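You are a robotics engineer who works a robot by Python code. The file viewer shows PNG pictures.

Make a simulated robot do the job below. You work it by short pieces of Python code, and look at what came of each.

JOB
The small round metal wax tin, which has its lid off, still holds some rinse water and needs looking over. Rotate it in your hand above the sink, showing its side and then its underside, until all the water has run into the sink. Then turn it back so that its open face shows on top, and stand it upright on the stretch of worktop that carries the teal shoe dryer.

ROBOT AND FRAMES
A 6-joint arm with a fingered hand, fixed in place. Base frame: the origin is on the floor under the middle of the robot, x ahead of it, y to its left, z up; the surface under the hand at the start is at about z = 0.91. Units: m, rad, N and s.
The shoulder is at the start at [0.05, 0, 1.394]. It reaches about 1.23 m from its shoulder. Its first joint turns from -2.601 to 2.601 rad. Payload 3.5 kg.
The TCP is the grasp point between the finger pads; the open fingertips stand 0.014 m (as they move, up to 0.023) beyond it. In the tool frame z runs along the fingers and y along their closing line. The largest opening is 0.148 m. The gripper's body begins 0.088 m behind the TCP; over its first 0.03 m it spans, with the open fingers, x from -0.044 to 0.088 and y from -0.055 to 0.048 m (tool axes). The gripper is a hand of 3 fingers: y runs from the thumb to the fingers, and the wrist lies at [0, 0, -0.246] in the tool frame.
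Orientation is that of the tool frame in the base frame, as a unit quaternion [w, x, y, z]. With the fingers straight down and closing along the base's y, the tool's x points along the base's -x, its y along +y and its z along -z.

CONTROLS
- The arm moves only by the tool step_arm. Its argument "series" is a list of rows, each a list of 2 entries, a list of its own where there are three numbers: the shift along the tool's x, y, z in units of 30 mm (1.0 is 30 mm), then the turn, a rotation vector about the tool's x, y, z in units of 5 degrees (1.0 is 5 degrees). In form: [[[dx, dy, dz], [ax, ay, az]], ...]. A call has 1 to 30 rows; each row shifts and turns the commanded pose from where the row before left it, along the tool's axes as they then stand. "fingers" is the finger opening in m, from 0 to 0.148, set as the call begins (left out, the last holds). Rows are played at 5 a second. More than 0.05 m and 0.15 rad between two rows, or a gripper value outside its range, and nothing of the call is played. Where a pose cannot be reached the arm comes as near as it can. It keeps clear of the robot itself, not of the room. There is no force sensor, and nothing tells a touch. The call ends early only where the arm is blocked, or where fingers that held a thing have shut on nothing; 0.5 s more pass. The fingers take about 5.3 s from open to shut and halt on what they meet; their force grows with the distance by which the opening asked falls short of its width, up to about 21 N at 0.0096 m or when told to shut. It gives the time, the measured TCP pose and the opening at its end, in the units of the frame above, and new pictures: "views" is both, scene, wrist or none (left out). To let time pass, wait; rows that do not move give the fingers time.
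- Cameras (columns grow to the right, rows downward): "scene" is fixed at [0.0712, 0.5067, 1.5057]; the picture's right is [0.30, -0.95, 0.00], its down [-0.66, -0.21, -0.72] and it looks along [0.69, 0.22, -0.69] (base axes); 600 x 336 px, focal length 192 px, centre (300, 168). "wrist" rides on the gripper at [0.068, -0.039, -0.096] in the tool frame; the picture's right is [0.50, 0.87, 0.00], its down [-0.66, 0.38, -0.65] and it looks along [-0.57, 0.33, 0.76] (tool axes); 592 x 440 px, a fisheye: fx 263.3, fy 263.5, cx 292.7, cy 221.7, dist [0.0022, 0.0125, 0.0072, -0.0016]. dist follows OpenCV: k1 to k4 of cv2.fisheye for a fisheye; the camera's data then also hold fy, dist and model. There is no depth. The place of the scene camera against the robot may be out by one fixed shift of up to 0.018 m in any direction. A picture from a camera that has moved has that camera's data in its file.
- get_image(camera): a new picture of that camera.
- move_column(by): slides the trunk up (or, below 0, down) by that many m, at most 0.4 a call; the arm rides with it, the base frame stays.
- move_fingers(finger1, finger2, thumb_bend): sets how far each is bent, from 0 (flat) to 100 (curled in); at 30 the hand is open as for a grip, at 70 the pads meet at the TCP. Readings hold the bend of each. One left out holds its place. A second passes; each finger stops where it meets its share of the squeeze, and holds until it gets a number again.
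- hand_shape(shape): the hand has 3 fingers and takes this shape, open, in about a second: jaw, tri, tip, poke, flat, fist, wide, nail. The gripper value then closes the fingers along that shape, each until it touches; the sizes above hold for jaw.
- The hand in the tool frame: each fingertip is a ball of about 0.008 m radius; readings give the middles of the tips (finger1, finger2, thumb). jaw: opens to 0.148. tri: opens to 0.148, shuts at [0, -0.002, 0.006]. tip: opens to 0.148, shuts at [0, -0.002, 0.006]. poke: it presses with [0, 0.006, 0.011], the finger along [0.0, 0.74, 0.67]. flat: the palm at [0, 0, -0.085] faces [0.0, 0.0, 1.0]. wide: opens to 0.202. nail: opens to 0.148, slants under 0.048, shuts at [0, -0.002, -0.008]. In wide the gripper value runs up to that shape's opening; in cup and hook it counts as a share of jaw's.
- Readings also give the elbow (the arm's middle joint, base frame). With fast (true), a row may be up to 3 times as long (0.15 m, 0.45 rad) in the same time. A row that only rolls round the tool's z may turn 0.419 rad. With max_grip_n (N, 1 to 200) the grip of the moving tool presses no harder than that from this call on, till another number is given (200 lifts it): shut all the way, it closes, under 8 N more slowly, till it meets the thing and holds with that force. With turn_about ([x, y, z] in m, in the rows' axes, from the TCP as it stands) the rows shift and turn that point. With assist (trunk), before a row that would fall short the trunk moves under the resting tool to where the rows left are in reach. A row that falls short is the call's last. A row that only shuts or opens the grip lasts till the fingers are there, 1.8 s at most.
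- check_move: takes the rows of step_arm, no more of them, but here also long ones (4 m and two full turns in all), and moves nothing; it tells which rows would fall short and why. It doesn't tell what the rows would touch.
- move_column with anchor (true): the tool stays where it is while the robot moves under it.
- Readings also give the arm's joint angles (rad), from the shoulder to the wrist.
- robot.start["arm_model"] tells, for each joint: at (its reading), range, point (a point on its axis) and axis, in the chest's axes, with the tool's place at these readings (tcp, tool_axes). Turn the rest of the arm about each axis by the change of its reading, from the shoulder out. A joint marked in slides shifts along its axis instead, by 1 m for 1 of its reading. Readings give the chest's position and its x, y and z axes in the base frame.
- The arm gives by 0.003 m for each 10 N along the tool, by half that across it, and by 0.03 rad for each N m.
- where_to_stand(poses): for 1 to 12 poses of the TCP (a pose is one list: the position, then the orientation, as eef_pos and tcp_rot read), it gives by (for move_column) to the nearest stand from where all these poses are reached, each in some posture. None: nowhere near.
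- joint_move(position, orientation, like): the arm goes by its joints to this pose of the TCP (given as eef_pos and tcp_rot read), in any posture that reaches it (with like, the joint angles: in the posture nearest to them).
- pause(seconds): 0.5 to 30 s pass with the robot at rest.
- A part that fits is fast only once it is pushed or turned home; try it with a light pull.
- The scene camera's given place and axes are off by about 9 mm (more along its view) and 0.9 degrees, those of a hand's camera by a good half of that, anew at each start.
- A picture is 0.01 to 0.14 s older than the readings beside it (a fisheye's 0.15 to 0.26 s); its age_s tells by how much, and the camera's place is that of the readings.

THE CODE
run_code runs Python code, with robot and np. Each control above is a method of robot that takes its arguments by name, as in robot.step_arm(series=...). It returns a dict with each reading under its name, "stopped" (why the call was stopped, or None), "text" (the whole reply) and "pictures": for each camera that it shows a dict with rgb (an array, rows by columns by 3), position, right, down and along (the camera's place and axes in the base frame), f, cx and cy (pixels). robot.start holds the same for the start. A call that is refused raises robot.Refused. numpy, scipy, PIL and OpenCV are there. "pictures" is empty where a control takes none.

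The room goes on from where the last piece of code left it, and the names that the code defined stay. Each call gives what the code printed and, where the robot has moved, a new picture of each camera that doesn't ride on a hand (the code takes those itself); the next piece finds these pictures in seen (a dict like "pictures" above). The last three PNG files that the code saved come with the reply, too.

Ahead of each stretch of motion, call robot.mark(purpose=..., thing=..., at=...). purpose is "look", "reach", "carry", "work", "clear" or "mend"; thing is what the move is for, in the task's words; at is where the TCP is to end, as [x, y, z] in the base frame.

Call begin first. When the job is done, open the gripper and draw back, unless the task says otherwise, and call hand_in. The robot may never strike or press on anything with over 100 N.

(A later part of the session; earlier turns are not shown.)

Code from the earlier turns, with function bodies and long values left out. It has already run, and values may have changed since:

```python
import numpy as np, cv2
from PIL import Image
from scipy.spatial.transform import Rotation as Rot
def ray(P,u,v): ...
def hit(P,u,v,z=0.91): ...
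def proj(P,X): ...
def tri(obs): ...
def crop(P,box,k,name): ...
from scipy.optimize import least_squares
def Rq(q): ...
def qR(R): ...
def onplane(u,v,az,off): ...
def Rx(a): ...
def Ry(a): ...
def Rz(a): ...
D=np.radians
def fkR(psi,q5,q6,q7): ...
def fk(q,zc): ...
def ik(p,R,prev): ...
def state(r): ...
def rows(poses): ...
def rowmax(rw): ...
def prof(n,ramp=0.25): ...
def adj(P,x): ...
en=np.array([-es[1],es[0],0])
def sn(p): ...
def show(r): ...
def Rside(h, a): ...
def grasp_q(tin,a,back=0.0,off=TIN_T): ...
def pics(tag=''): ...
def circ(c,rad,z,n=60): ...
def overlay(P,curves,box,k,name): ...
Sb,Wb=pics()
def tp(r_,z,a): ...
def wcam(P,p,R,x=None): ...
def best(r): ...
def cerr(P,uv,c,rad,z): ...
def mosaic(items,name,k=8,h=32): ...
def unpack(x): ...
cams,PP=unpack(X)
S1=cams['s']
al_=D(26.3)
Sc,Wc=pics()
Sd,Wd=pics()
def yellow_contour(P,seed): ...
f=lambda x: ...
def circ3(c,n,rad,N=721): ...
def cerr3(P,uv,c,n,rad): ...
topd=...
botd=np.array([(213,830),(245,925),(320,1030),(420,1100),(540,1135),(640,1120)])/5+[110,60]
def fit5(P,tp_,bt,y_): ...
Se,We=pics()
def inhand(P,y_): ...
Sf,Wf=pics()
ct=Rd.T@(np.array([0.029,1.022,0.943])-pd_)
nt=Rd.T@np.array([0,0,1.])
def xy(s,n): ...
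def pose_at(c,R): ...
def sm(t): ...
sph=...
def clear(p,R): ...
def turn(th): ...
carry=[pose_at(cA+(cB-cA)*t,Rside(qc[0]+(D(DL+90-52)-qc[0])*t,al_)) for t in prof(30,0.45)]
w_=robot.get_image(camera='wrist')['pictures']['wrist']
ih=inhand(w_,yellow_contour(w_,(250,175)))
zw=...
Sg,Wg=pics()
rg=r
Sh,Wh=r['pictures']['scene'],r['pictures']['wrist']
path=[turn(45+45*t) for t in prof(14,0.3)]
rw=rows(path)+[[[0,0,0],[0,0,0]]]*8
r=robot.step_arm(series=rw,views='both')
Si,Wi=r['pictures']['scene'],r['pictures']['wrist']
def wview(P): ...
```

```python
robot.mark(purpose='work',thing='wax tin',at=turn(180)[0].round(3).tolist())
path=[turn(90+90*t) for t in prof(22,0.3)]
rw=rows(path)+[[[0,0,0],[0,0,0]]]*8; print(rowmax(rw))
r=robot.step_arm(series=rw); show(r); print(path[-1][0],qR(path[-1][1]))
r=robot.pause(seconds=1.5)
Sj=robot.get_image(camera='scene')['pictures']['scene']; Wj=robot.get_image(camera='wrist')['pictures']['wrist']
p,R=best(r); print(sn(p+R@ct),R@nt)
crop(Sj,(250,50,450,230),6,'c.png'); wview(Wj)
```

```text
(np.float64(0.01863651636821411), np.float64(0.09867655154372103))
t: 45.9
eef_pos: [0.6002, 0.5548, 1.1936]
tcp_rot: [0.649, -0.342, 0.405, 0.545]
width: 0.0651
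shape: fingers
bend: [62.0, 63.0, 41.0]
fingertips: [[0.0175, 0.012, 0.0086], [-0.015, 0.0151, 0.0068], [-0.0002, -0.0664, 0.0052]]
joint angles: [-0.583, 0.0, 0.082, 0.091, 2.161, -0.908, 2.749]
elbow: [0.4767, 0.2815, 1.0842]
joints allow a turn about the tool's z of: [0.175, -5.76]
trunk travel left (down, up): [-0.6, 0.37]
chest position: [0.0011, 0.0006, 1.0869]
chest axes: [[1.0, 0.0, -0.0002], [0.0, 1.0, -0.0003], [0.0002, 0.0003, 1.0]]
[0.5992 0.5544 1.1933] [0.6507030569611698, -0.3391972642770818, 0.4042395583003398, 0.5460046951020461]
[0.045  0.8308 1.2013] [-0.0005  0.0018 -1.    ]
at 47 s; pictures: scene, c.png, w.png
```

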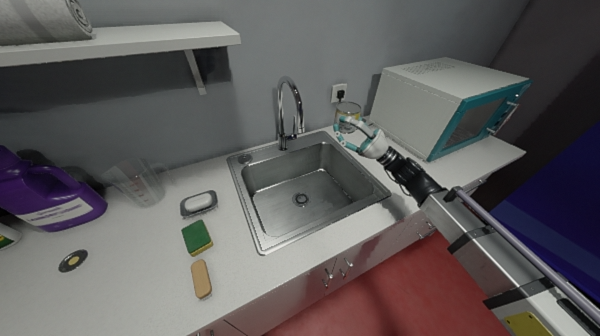

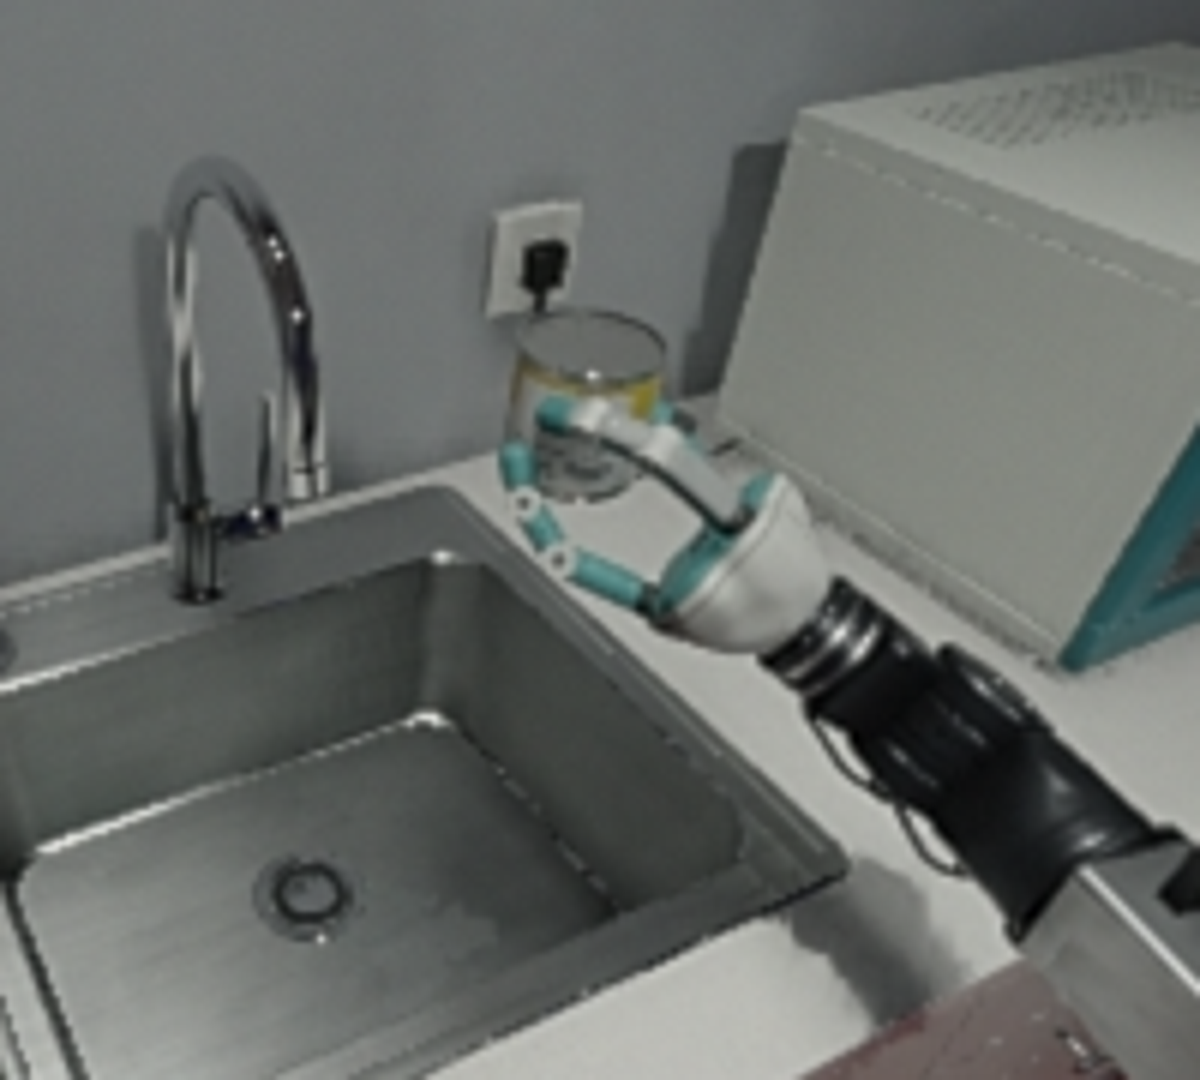

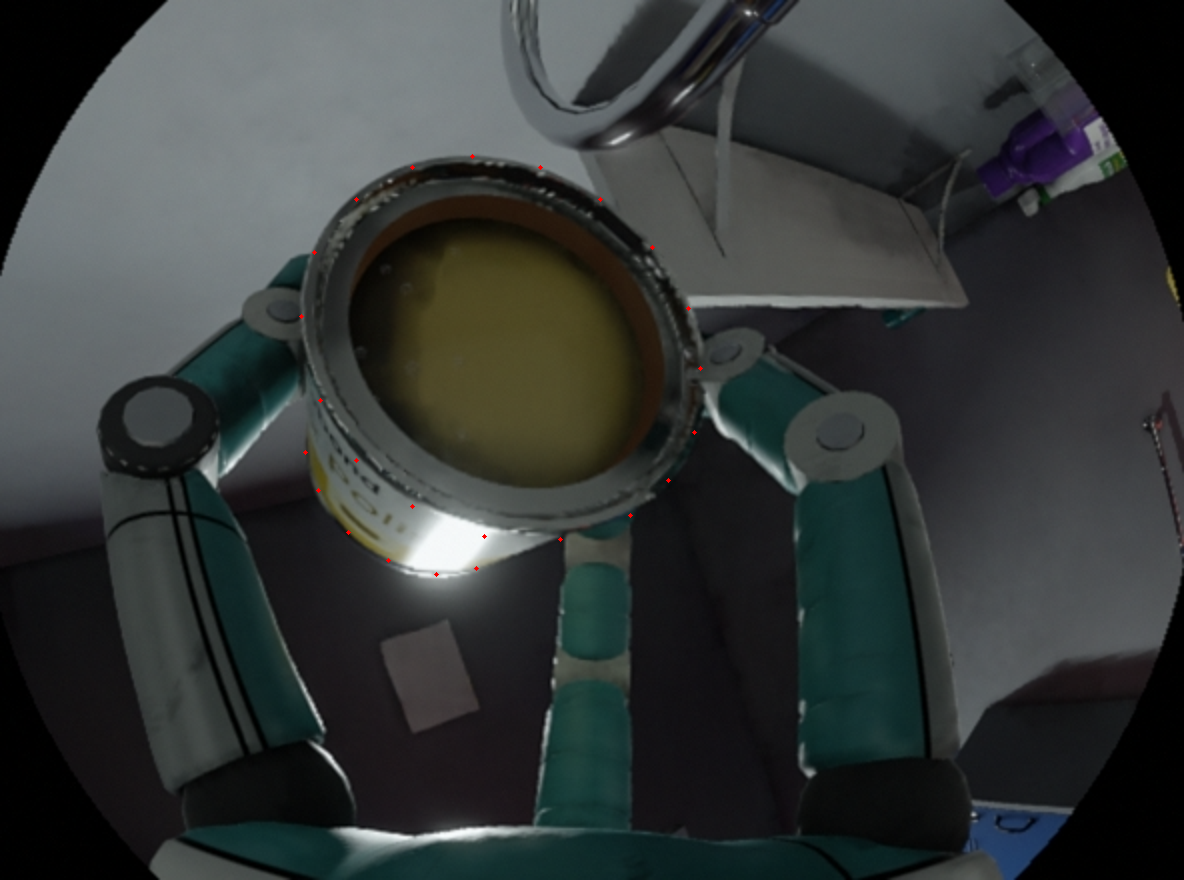

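```python
Cg=wcam(Wg,*best(rg))
X_,e=tri([(S1,1285/3,485/3),(cams['0'],165,168.5),(Cg,1036/2,635/2)]); print('dryer FL',sn(X_),e)
X_,e=tri([(S1,1118/3,373/3),(cams['0'],503/2,607/2),(Cg,955/2,271/2)]); print('cord',sn(X_),e)
for uv in ((300,120),(150,215),(500,35),(620,3)): print('edge',sn(hit(cams['0'],uv[0]/2,uv[1]/2,0.908)))
for uv in ((1578,457),(1300,608),(1000,768),(700,935)): print('edgeS',sn(hit(S1,uv[0]/3,uv[1]/3,0.908)))
def hitn(P,u,v,n):
    d=ray(P,u,v);o=P['position'];return sn(o+d*(n-o@en)/(d@en))
for uv in ((675,960),(1010,775),(1228,655)): print('seam',hitn(S1,uv[0]/3,uv[1]/3,0.61))
im=np.mean([a['rgb'].astype(float) for a in (Sb,Sc,Sd,Se,Sf)],0)
im=(255*(im/255)**0.7).astype(np.uint8)
Image.fromarray(im).crop((320,120,540,290)).resize((1540,1190),Image.BICUBIC).save('c.png')
```

```text
dryer FL [0.4653 0.7314 0.9324] [np.float64(0.00047430754037577796), np.float64(0.0007812636450609248), np.float64(0.00037060348507084336)]
cord [0.4569 1.0804 0.9368] [np.float64(0.004077749781350258), np.float64(0.0024020425927498462), np.float64(0.0019248809289956921)]
edge [0.4284 0.5853 0.908 ]
edge [0.5862 0.5881 0.908 ]
edge [0.2906 0.5831 0.908 ]
edge [0.2202 0.5819 0.908 ]
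edgeS [0.9814 0.5856 0.908 ]
edgeS [0.3165 0.5797 0.908 ]
edgeS [-0.1233  0.5783  0.908 ]
edgeS [-0.4196  0.5725  0.908 ]
seam [-0.4786  0.61    0.7348]
seam [-0.0656  0.61    0.7515]
seam [0.3052 0.61   0.7647]
at 47 s; pictures: c.png
```

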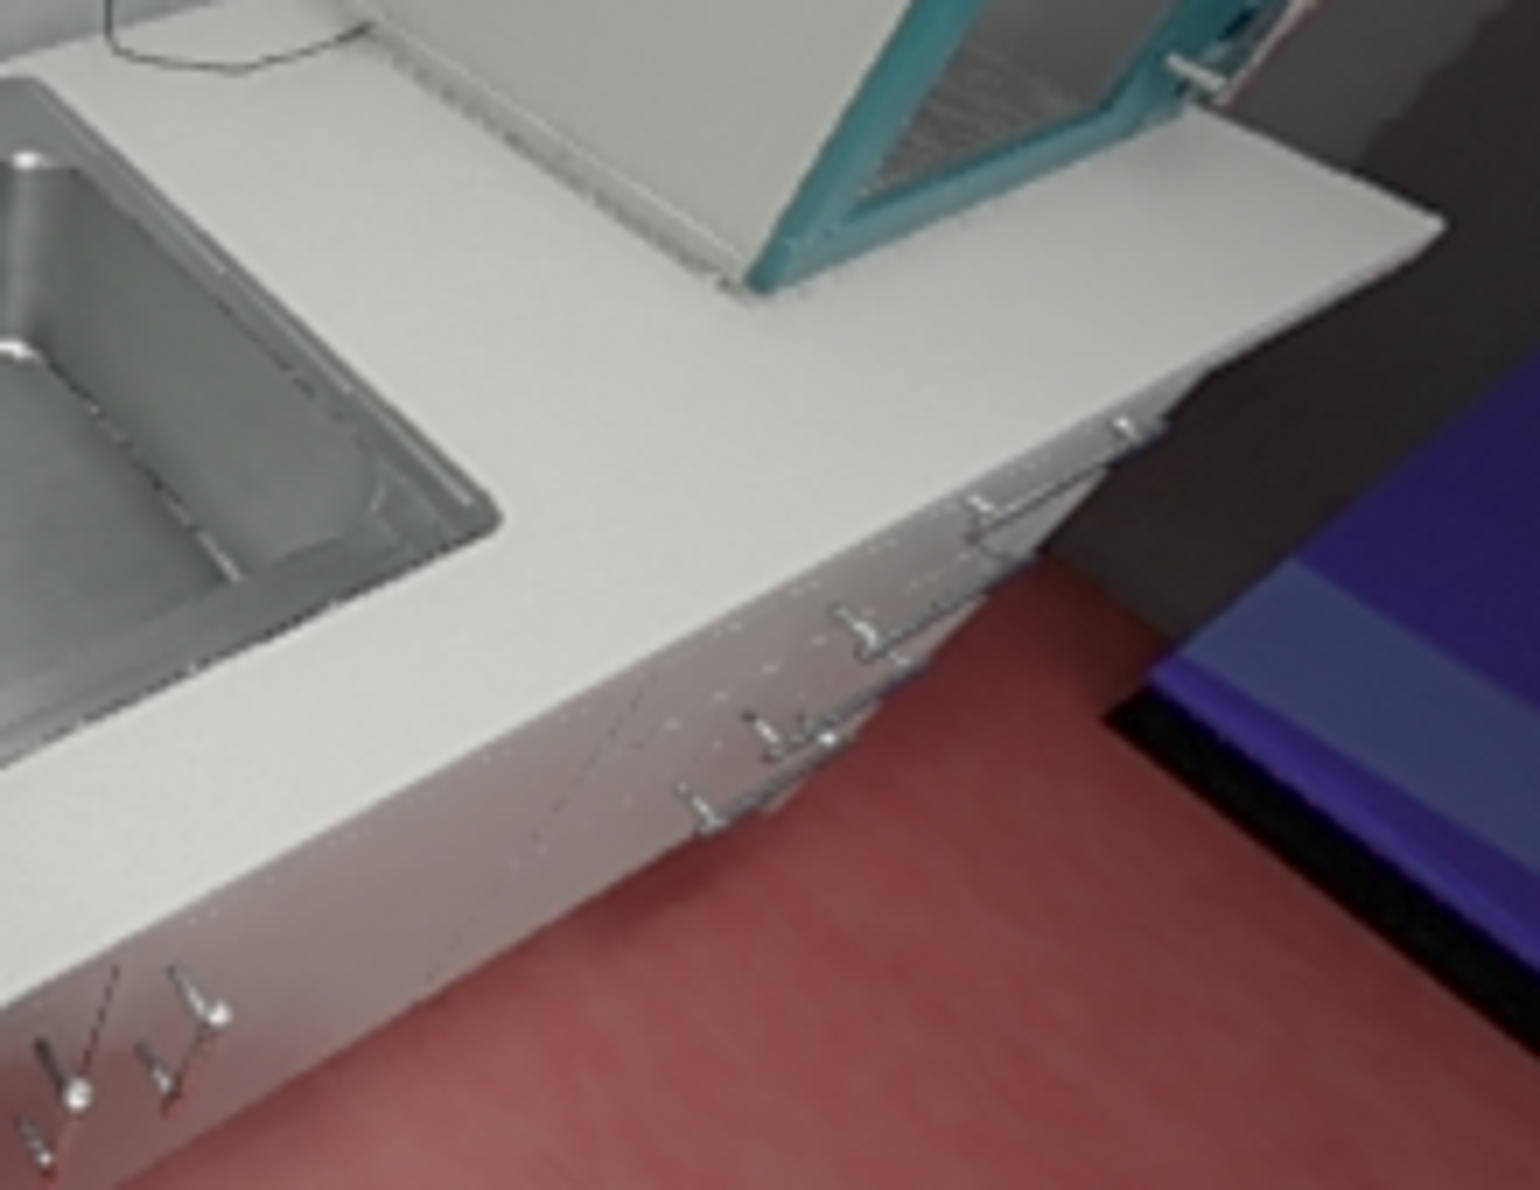

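```python
def back(t):
    th=180*(1-t); h=D(80-42*t); a=np.array([np.cos(h),np.sin(h),0])
    return pose_at(xy(0.045+0.015*t,0.83-0.01*t),Rot.from_rotvec(a*D(th)).as_matrix()@Rside(h,al_))
path=[back(t) for t in prof(28,0.22)]
print(np.abs(path[0][0]-turn(180)[0]).max(),np.abs(path[0][1]-turn(180)[1]).max())
qq=state(r)[2]; Q=[]
for p,R in path: qq,_=ik(p,R,qq); Q.append(qq)
Q=np.array(Q); print(np.degrees(Q[::4][:,[0,2,3,4]]).round(0))
cl=np.array([clear(*c_) for c_ in path]).min(0); rw=rows(path); print(cl,rowmax(rw))
ck=robot.check_move(series=rw)['text']; print(ck)
if cl.min()>0.03 and rowmax(rw)[1]<0.15 and ck.startswith('every') and np.abs(Q[:,3]).min()>D(20):
    robot.mark(purpose='work',thing='wax tin',at=path[-1][0].round(3).tolist())
    r=robot.step_arm(series=rw,views='both'); show(r); print(path[-1][0],qR(path[-1][1]))
    Sk,Wk=r['pictures']['scene'],r['pictures']['wrist']; crop(Sk,(250,80,450,260),6,'c.png'); wview(Wk)
```

```text
0.0 5.551115123125783e-16
[[ 33. 124. -52. 157.]
 [ 32. 121. -56. 145.]
 [ 30. 111. -61. 122.]
 [ 28.  98. -61. 100.]
 [ 28.  82. -53.  81.]
 [ 31.  60. -40.  71.]
 [ 38.  21. -27.  83.]
 [ 42.  -8. -27.  98.]]
[0.08  0.049] (np.float64(0.015040938311412157), np.float64(0.13701590662959587))
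every row is in reach
fingertips at the last pose, as now bent (base frame): [[0.664, 0.512, 0.988], [0.653, 0.5, 0.959], [0.608, 0.567, 0.973]]
t: 53.3
eef_pos: [0.6442, 0.5112, 0.9755]
tcp_rot: [-0.171, 0.803, 0.278, 0.499]
width: 0.0651
shape: fingers
bend: [62.0, 63.0, 41.0]
fingertips: [[0.0175, 0.012, 0.0086], [-0.015, 0.0151, 0.0068], [-0.0002, -0.0664, 0.0052]]
joint angles: [-0.73, 0.0, 0.059, 0.065, -0.138, -0.464, 1.723]
elbow: [0.3953, 0.3082, 1.0865]
joints allow a turn about the tool's z of: [1.222, -4.712]
trunk travel left (down, up): [-0.6, 0.37]
chest position: [-0.0002, -0.0003, 1.0843]
chest axes: [[1.0, 0.0, -0.0002], [0.0, 1.0, -0.0003], [0.0002, 0.0003, 1.0]]
[0.6443 0.5116 0.9757] [-0.17180142501729137, 0.8031542204666688, 0.2765481758368098, 0.4989475673354248]
at 53 s; pictures: scene, c.png, w.png
```

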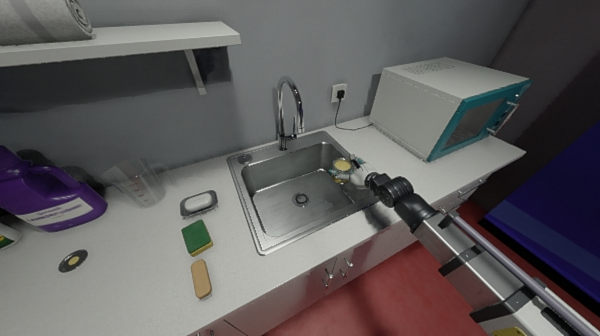

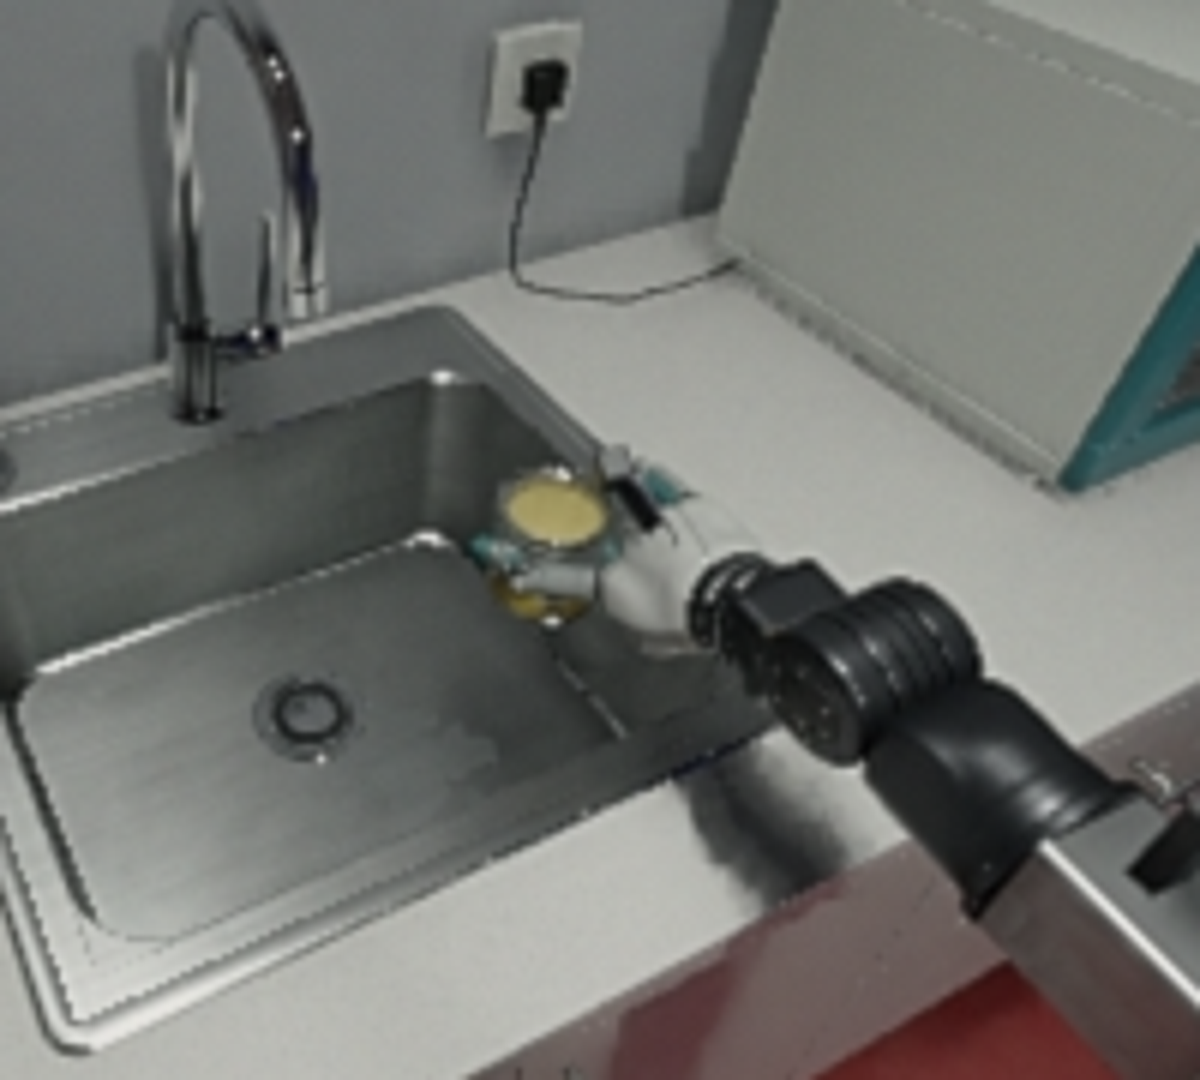

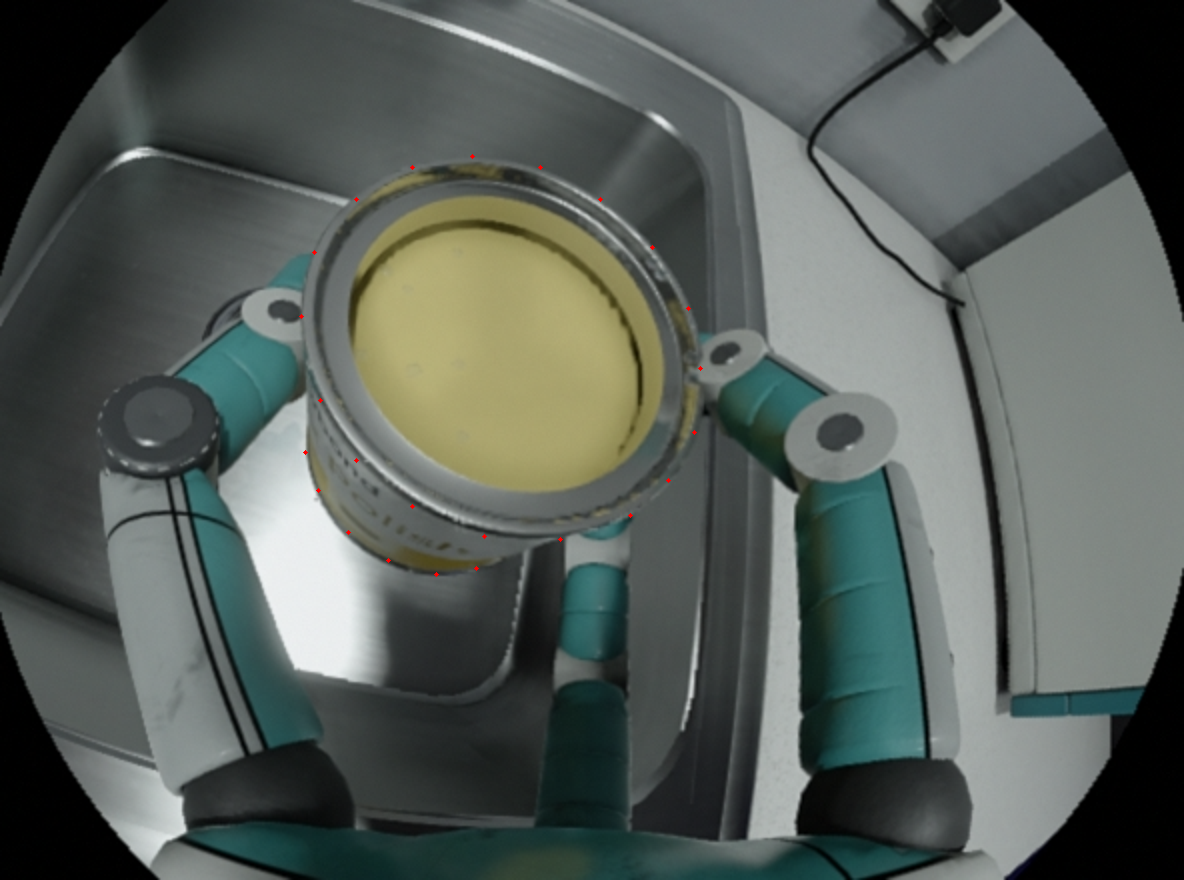

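```python
cA=xy(0.06,0.82); cB=xy(0.418,0.672); hB=D(12)
path=[pose_at(cA+(cB-cA)*t,Rside(D(38)+(hB-D(38))*t,al_)) for t in prof(17,0.45)]
def ddry(p,R):
    o_=9
    for c,rad in [(ct,.039),((.017,.012,.008),.009)]+sph[1:]:
        s,n,z=sn(p+R@np.array(c)); o_=min(o_,np.hypot(max(0,.458-s),max(0,.728-n))-rad)
    return o_
dm=min(ddry(*c_) for c_ in path); rw=rows(path); ck=robot.check_move(series=rw)['text']; print(dm,rowmax(rw),ck)
if dm>0.02 and ck.startswith('every'):
    robot.mark(purpose='carry',thing='wax tin',at=(path[-1][0]-[0,0,0.026]).round(3).tolist())
    r=robot.step_arm(series=rw,views='both'); show(r); print(path[-1][0],qR(path[-1][1])); pP,RP=path[-1]
    Sl,Wl=r['pictures']['scene'],r['pictures']['wrist']; crop(Sl,(340,90,520,260),6,'c.png'); wview(Wl)
    print(inhand(Wl,yellow_contour(Wl,(250,175))),best(r)[0])
```

```text
0.02981860213634078 (np.float64(0.03394550178074226), np.float64(0.03960411290251908)) every row is in reach
fingertips at the last pose, as now bent (base frame): [[0.797, 0.139, 0.989], [0.782, 0.133, 0.96], [0.771, 0.213, 0.973]]
t: 57.0
eef_pos: [0.7795, 0.1471, 0.9747]
tcp_rot: [-0.056, 0.844, 0.092, 0.525]
width: 0.065
shape: fingers
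bend: [62.0, 63.0, 41.0]
fingertips: [[0.0175, 0.012, 0.0086], [-0.015, 0.0151, 0.0068], [-0.0002, -0.0664, 0.0052]]
joint angles: [-0.192, 0.0, 0.038, 0.045, 0.04, -0.461, 1.524]
elbow: [0.4671, 0.0823, 1.088]
joints allow a turn about the tool's z of: [1.396, -4.538]
trunk travel left (down, up): [-0.6, 0.37]
chest position: [-0.0002, -0.0006, 1.0843]
chest axes: [[1.0, 0.0, -0.0002], [0.0, 1.0, 0.0], [0.0002, 0.0, 1.0]]
[0.7789 0.147  0.9757] [-0.05515938428988351, 0.8447792335600063, 0.08878987531164882, 0.5248064852044715]
(array([0.0292, 1.0214, 0.9768]), np.float64(0.8474510507108255)) [0.779  0.1466 0.9749]
at 57 s; pictures: scene, c.png, w.png
```

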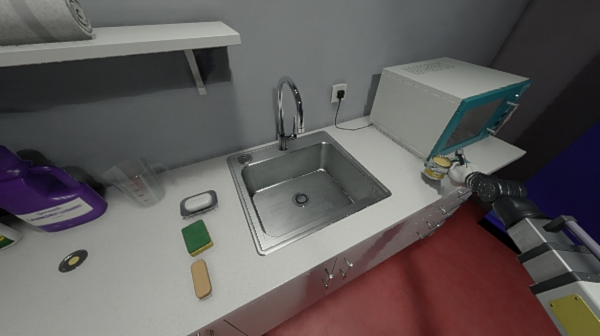

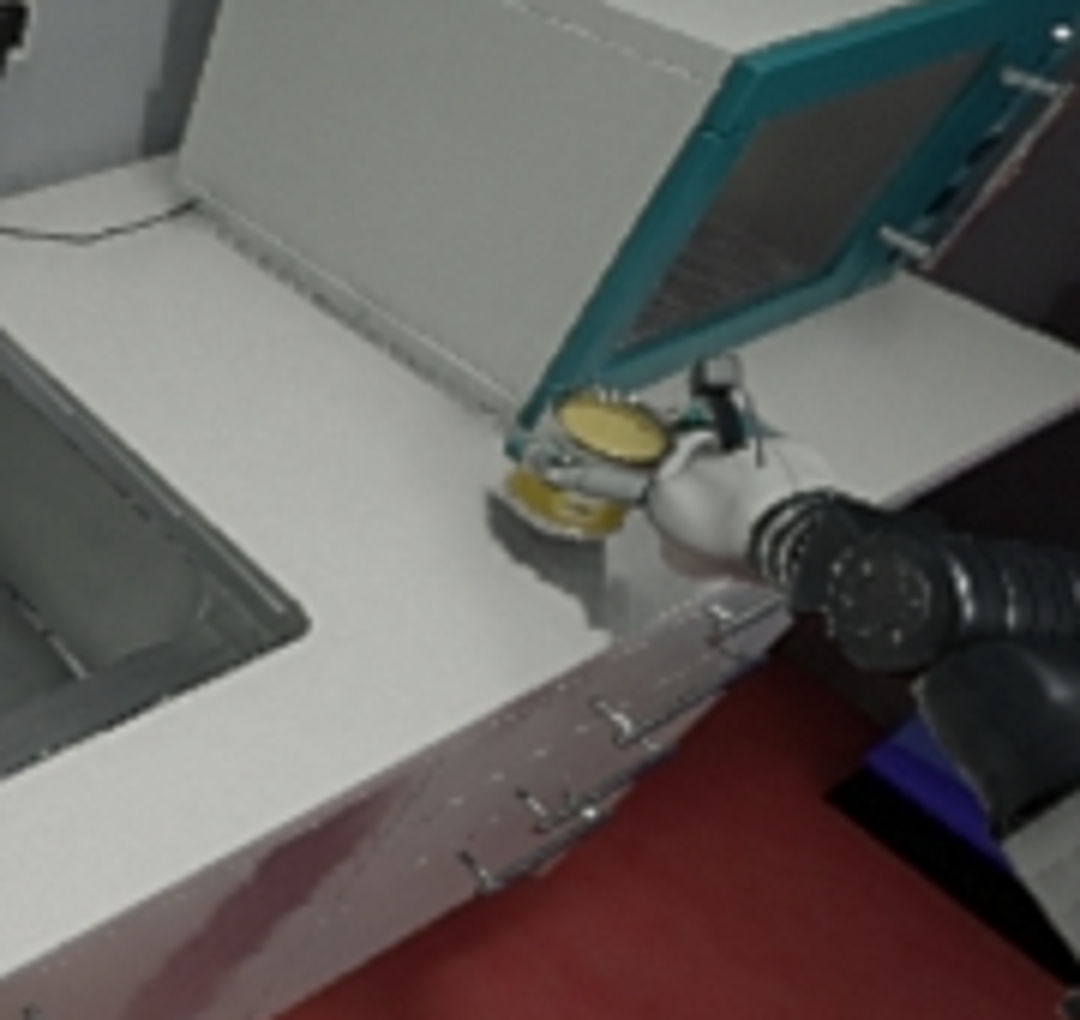

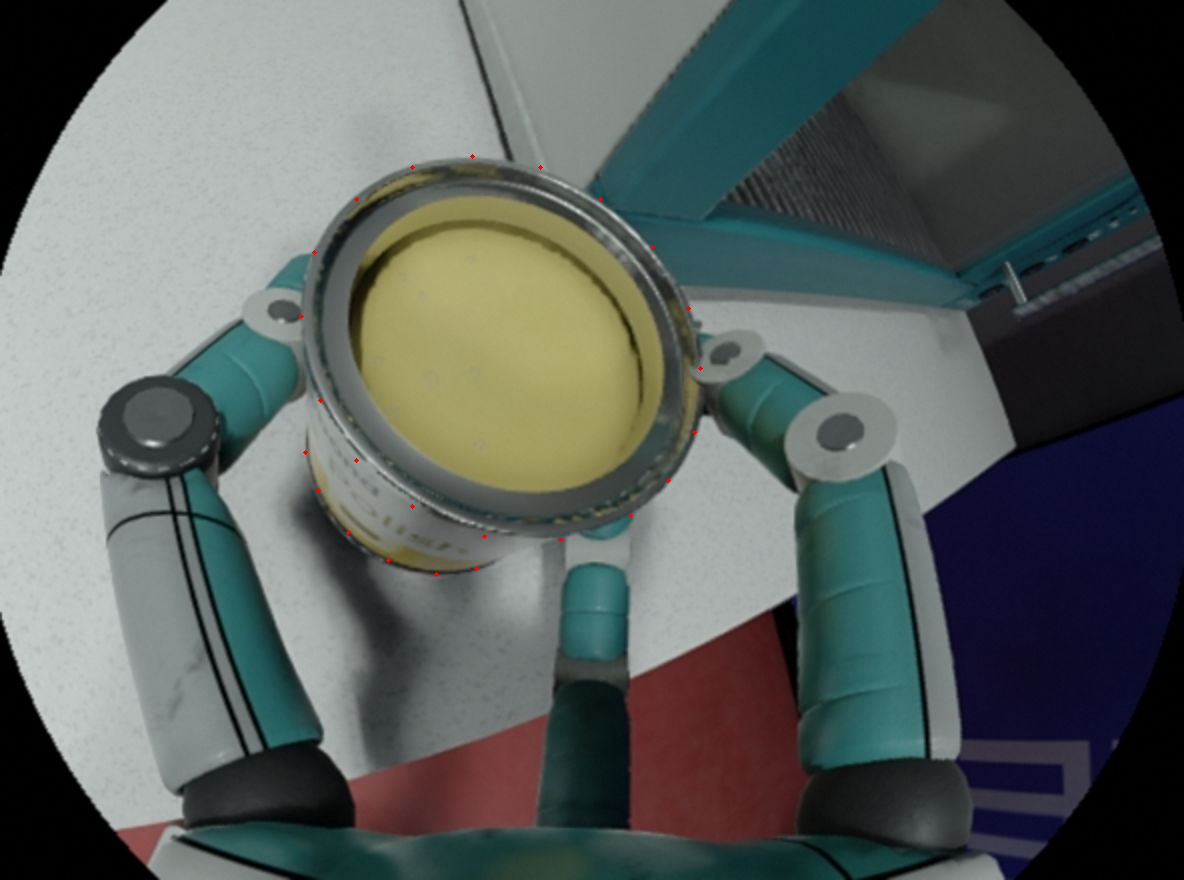

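```python
r=robot.move_column(by=-0.026); show(r)
Sm=robot.get_image(camera='scene')['pictures']['scene']; Wm=robot.get_image(camera='wrist')['pictures']['wrist']
print(inhand(Wm,yellow_contour(Wm,(250,175))),best(r)[0]); rm=r
crop(Sm,(390,130,490,210),11,'c.png'); wview(Wm)
```

```text
t: 58.0
eef_pos: [0.7796, 0.1467, 0.9494]
tcp_rot: [-0.056, 0.844, 0.092, 0.525]
width: 0.065
shape: fingers
bend: [62.0, 63.0, 41.0]
fingertips: [[0.0175, 0.012, 0.0086], [-0.015, 0.0151, 0.0068], [-0.0002, -0.0664, 0.0052]]
joint angles: [-0.194, 0.0, 0.038, 0.045, 0.038, -0.459, 1.527]
elbow: [0.4655, 0.0841, 1.0579]
trunk travel left (down, up): [-0.574, 0.396]
chest position: [-0.0006, -0.0001, 1.0603]
chest axes: [[1.0, 0.0, -0.0001], [0.0, 1.0, -0.0001], [0.0001, 0.0001, 1.0]]
(array([0.0291, 1.0209, 0.9772]), np.float64(0.8999559756678737)) [0.779  0.147  0.9505]
at 58 s; pictures: scene, c.png, w.png
```

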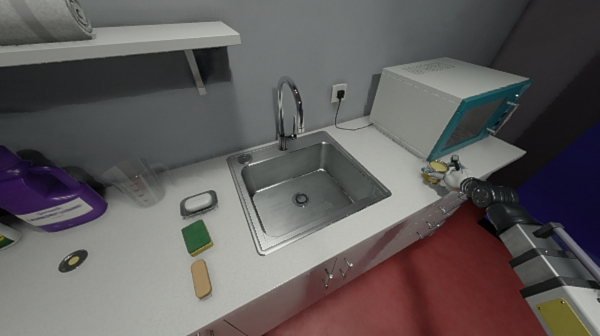

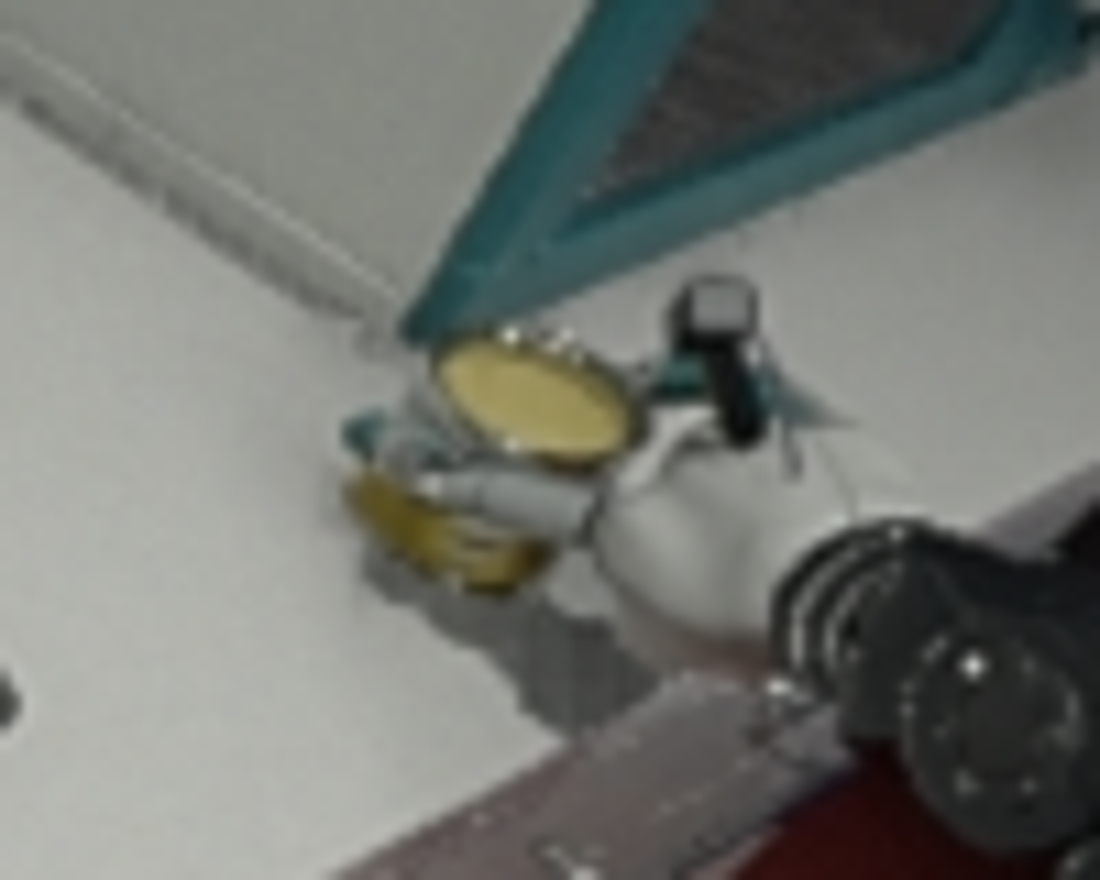

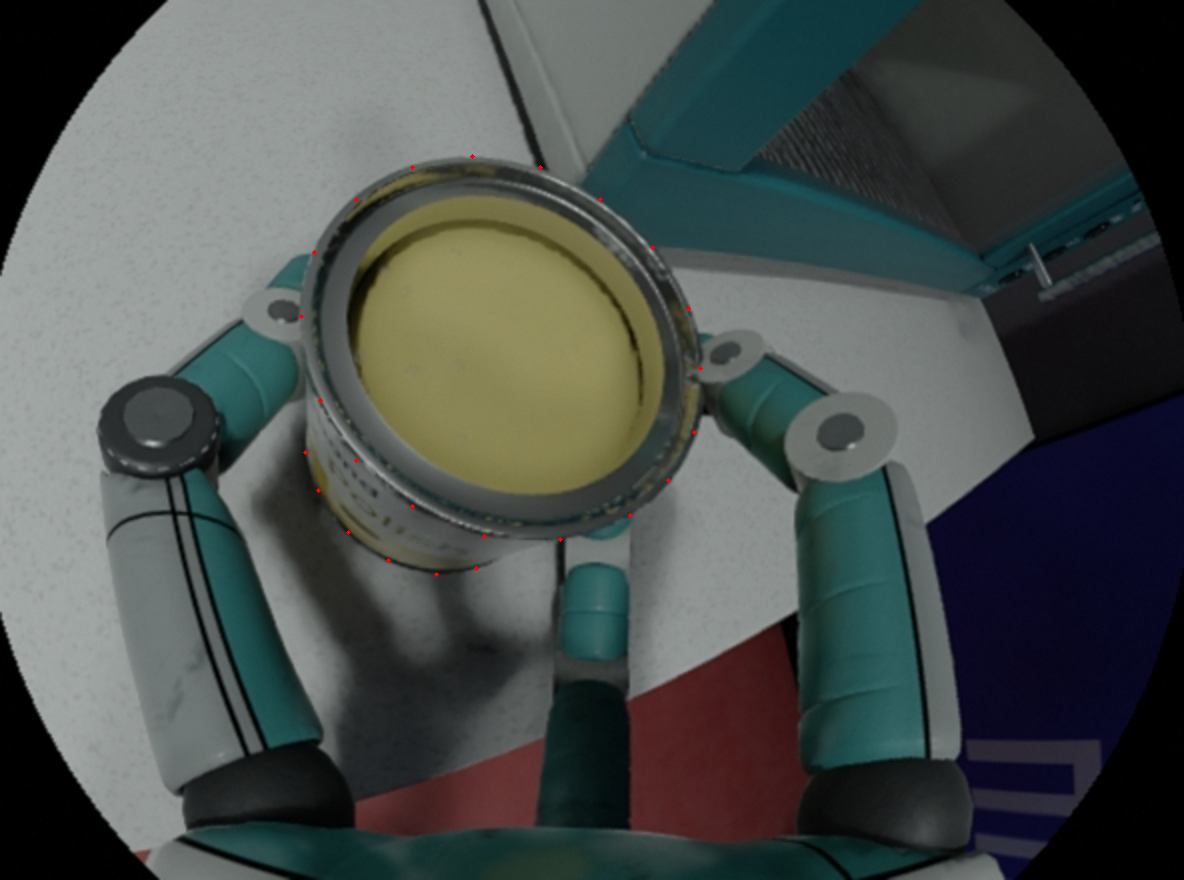

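```python
robot.mark(purpose='clear',thing='wax tin',at=[0.722,0.122,1.04])
r=robot.move_fingers(thumb_bend=15); show(r)
Sn=robot.get_image(camera='scene')['pictures']['scene']; Wn_=robot.get_image(camera='wrist')['pictures']['wrist']
print(inhand(Wn_,yellow_contour(Wn_,(250,175))),best(r)[0]); rn=r
crop(Sn,(390,130,490,210),11,'c.png'); wview(Wn_)
```

```text
t: 59.3
eef_pos: [0.7787, 0.1469, 0.9503]
tcp_rot: [-0.056, 0.846, 0.09, 0.522]
width: 0.0904
shape: fingers
bend: [64.0, 64.0, 33.0]
fingertips: [[0.0159, 0.0096, 0.0062], [-0.0147, 0.012, 0.0056], [-0.0005, -0.0932, -0.0012]]
joint angles: [-0.192, 0.0, 0.038, 0.045, 0.04, -0.464, 1.525]
elbow: [0.4673, 0.0813, 1.0575]
trunk travel left (down, up): [-0.574, 0.396]
chest position: [-0.0007, -0.0001, 1.0603]
chest axes: [[1.0, 0.0001, 0.0], [-0.0001, 1.0, -0.0001], [0.0, 0.0001, 1.0]]
(array([0.0132, 1.0182, 0.9775]), np.float64(1.1110584039108815)) [0.7784 0.1465 0.9504]
at 59 s; pictures: scene, c.png, w.png
```

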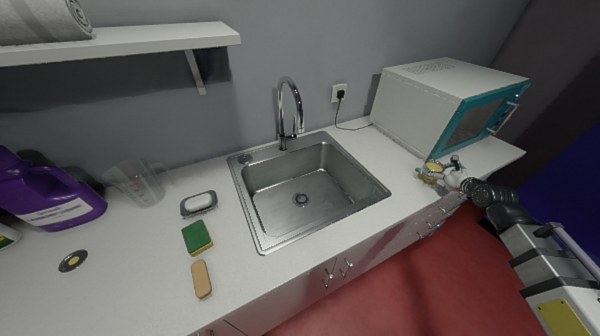

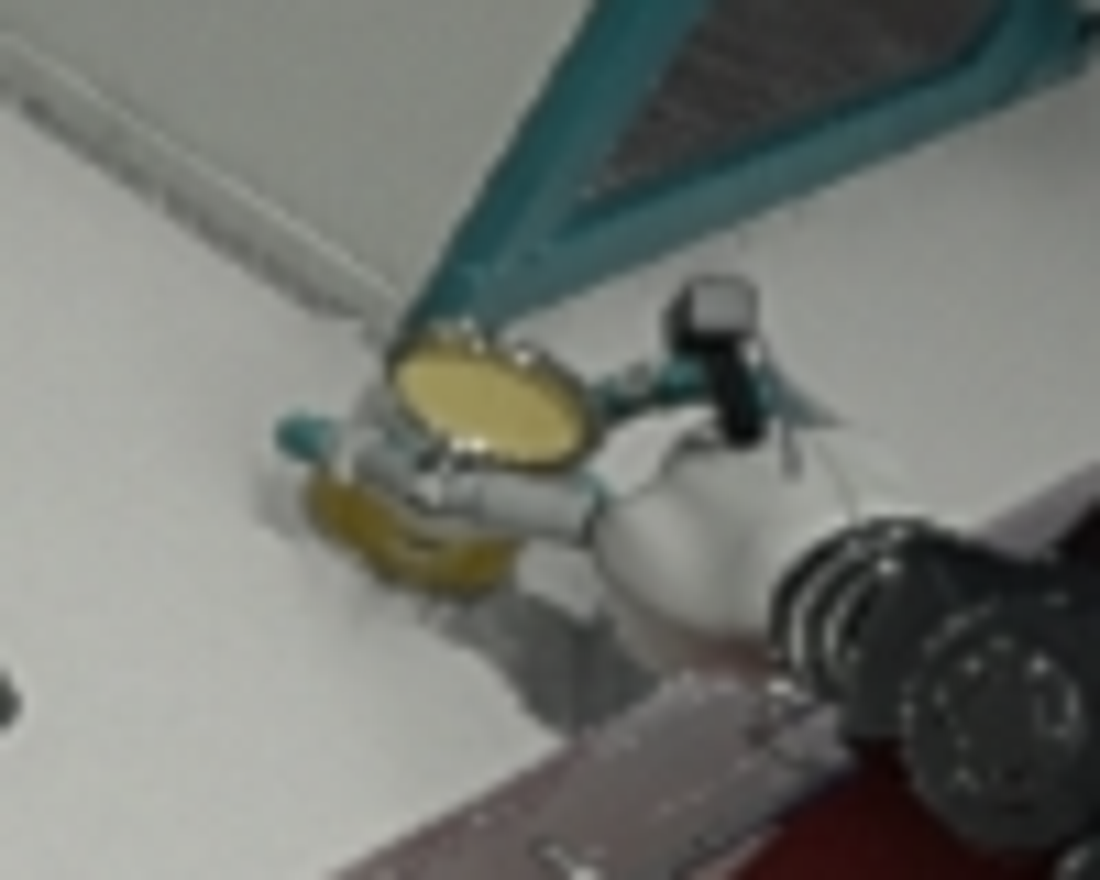

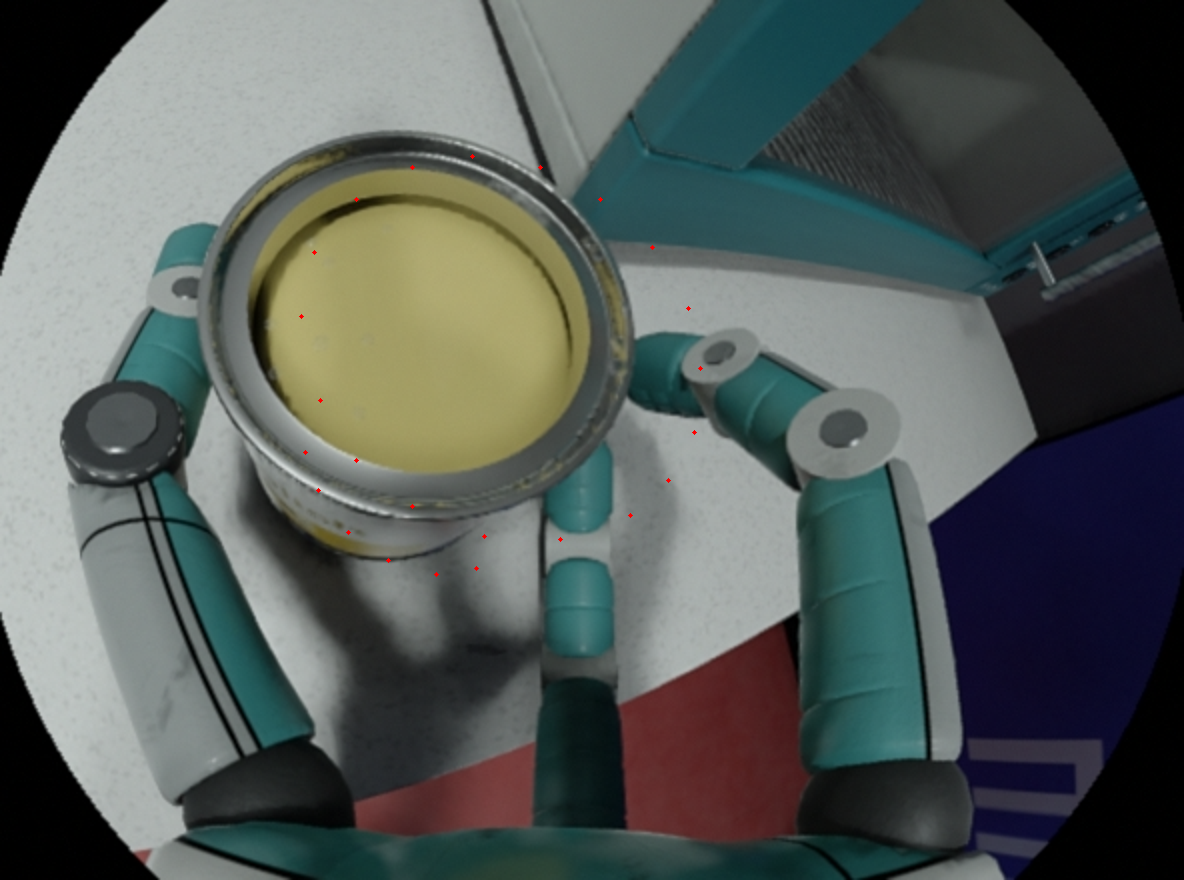

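```python
Wo=robot.get_image(camera='wrist')['pictures']['wrist']
yo=yellow_contour(Wo,(220,170)); print(inhand(Wo,yo))
cam=wcam(Wo,*best(rn)); oo=least_squares(lambda x:cerr(cam,yo,x,.0287,x[2]),[0.77,0.18,.977],x_scale=0.01,diff_step=1e-4); print(oo.x,sn(oo.x))
crop(Wo,(0,0,592,440),2,'w.png')
print([np.round(hitn(S1,320+u/7,120+v/7,n),3) for n in(0.60,0.615) for u,v in((640,690),(540,825),(117,970))])
```

```text
(array([0.0132, 1.0181, 0.9777]), np.float64(1.0691091456951416))
[0.7652 0.1859 0.9777] [0.4029 0.6766 0.9777]
[array([0.295, 0.6  , 0.784]), array([0.295, 0.6  , 0.613]), array([-0.078,  0.6  ,  0.786]), array([0.344, 0.615, 0.728]), array([0.344, 0.615, 0.543]), array([-0.059,  0.615,  0.73 ])]
at 59 s; pictures: w.png
```

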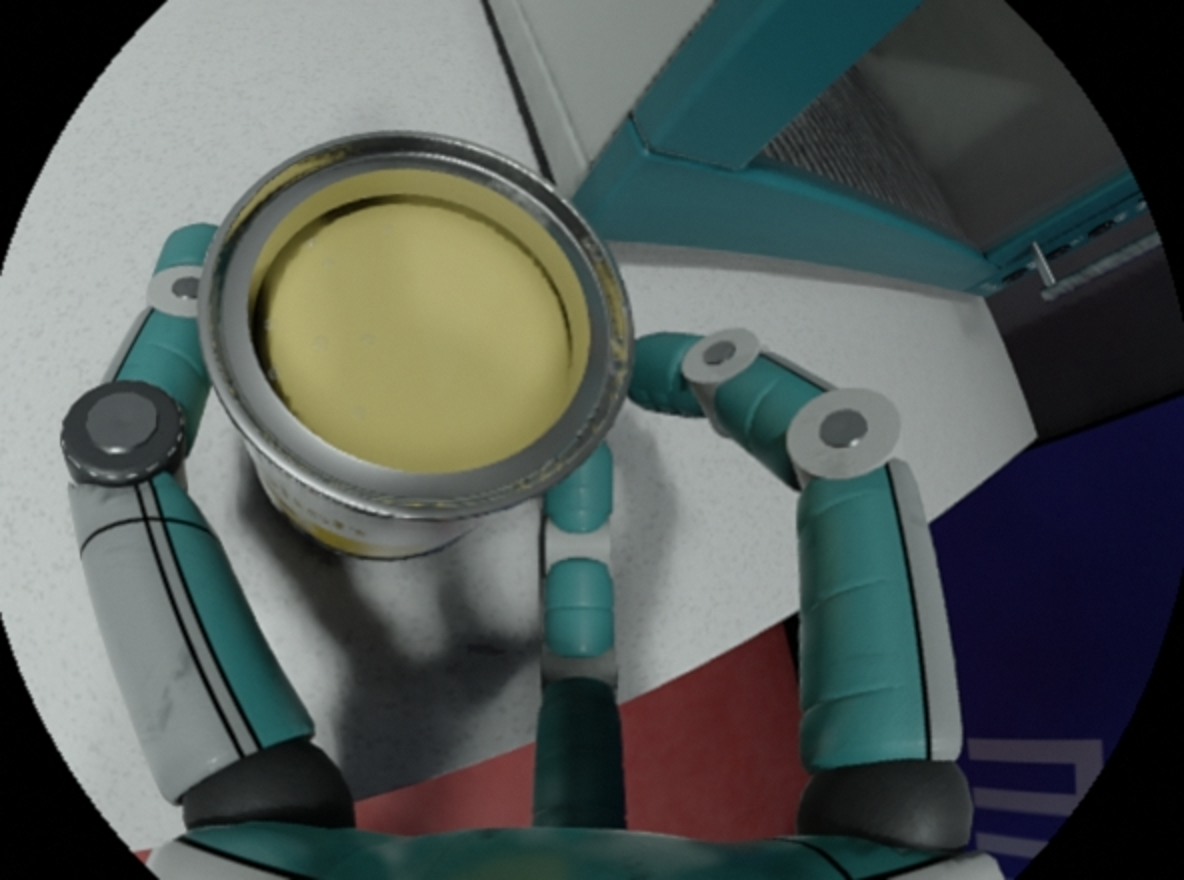

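```python
dv=-0.07*np.array([np.cos(hB),np.sin(hB),0])
robot.mark(purpose='clear',thing='wax tin',at=(np.array([0.7787,0.1469,1.08])+dv).round(3).tolist())
r=robot.move_column(by=0.13); show(r)
r=robot.step_arm(series=rows([(pP+dv*t,RP) for t in prof(8,0.4)]),fingers=0.148); show(r)
Sp,Wp=pics(); crop(Sp,(380,110,500,220),9,'c.png')
cam=wcam(Wp,*best(r)); sd_=proj(cam,oo.x)[0]; yp=yellow_contour(Wp,sd_)
o2=least_squares(lambda x:cerr(cam,yp,x,.0287,x[2]),[0.77,0.18,.977],x_scale=0.01,diff_step=1e-4); print(o2.x,sn(o2.x),o2.fun.std())
```

```text
t: 61.1
eef_pos: [0.7786, 0.1487, 1.0805]
tcp_rot: [-0.056, 0.846, 0.09, 0.523]
width: 0.1006
shape: fingers
bend: [64.0, 64.0, 21.0]
fingertips: [[0.0159, 0.0096, 0.0062], [-0.0162, 0.0102, 0.0063], [0.0008, -0.1047, -0.0054]]
joint angles: [-0.194, 0.0, 0.038, 0.045, 0.038, -0.463, 1.529]
elbow: [0.4627, 0.0831, 1.191]
trunk travel left (down, up): [-0.704, 0.266]
chest position: [-0.0004, -0.0006, 1.1887]
chest axes: [[1.0, 0.0, 0.0], [0.0, 1.0, 0.0], [0.0, 0.0, 1.0]]
t: 63.4
eef_pos: [0.7109, 0.1315, 1.0798]
tcp_rot: [-0.057, 0.845, 0.091, 0.524]
width: 0.1481
shape: wide
bend: [30.0, 30.0, 30.0]
fingertips: [[0.0706, 0.0405, 0.0064], [-0.0717, 0.0417, 0.0059], [-0.0002, -0.0815, 0.0056]]
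joint angles: [-0.188, 0.0, 0.003, 0.01, 0.047, -0.461, 1.518]
elbow: [0.3973, 0.0676, 1.1896]
joints allow a turn about the tool's z of: [1.396, -4.538]
trunk travel left (down, up): [-0.704, 0.266]
chest position: [0.0006, 0.0002, 1.1874]
chest axes: [[1.0, 0.0, 0.0], [0.0, 1.0, -0.0001], [0.0, 0.0001, 1.0]]
[0.7646 0.184  0.9777] [0.4038 0.6749 0.9777] 0.14272359349549535
at 63 s; pictures: scene, s.png, w.png, c.png
```

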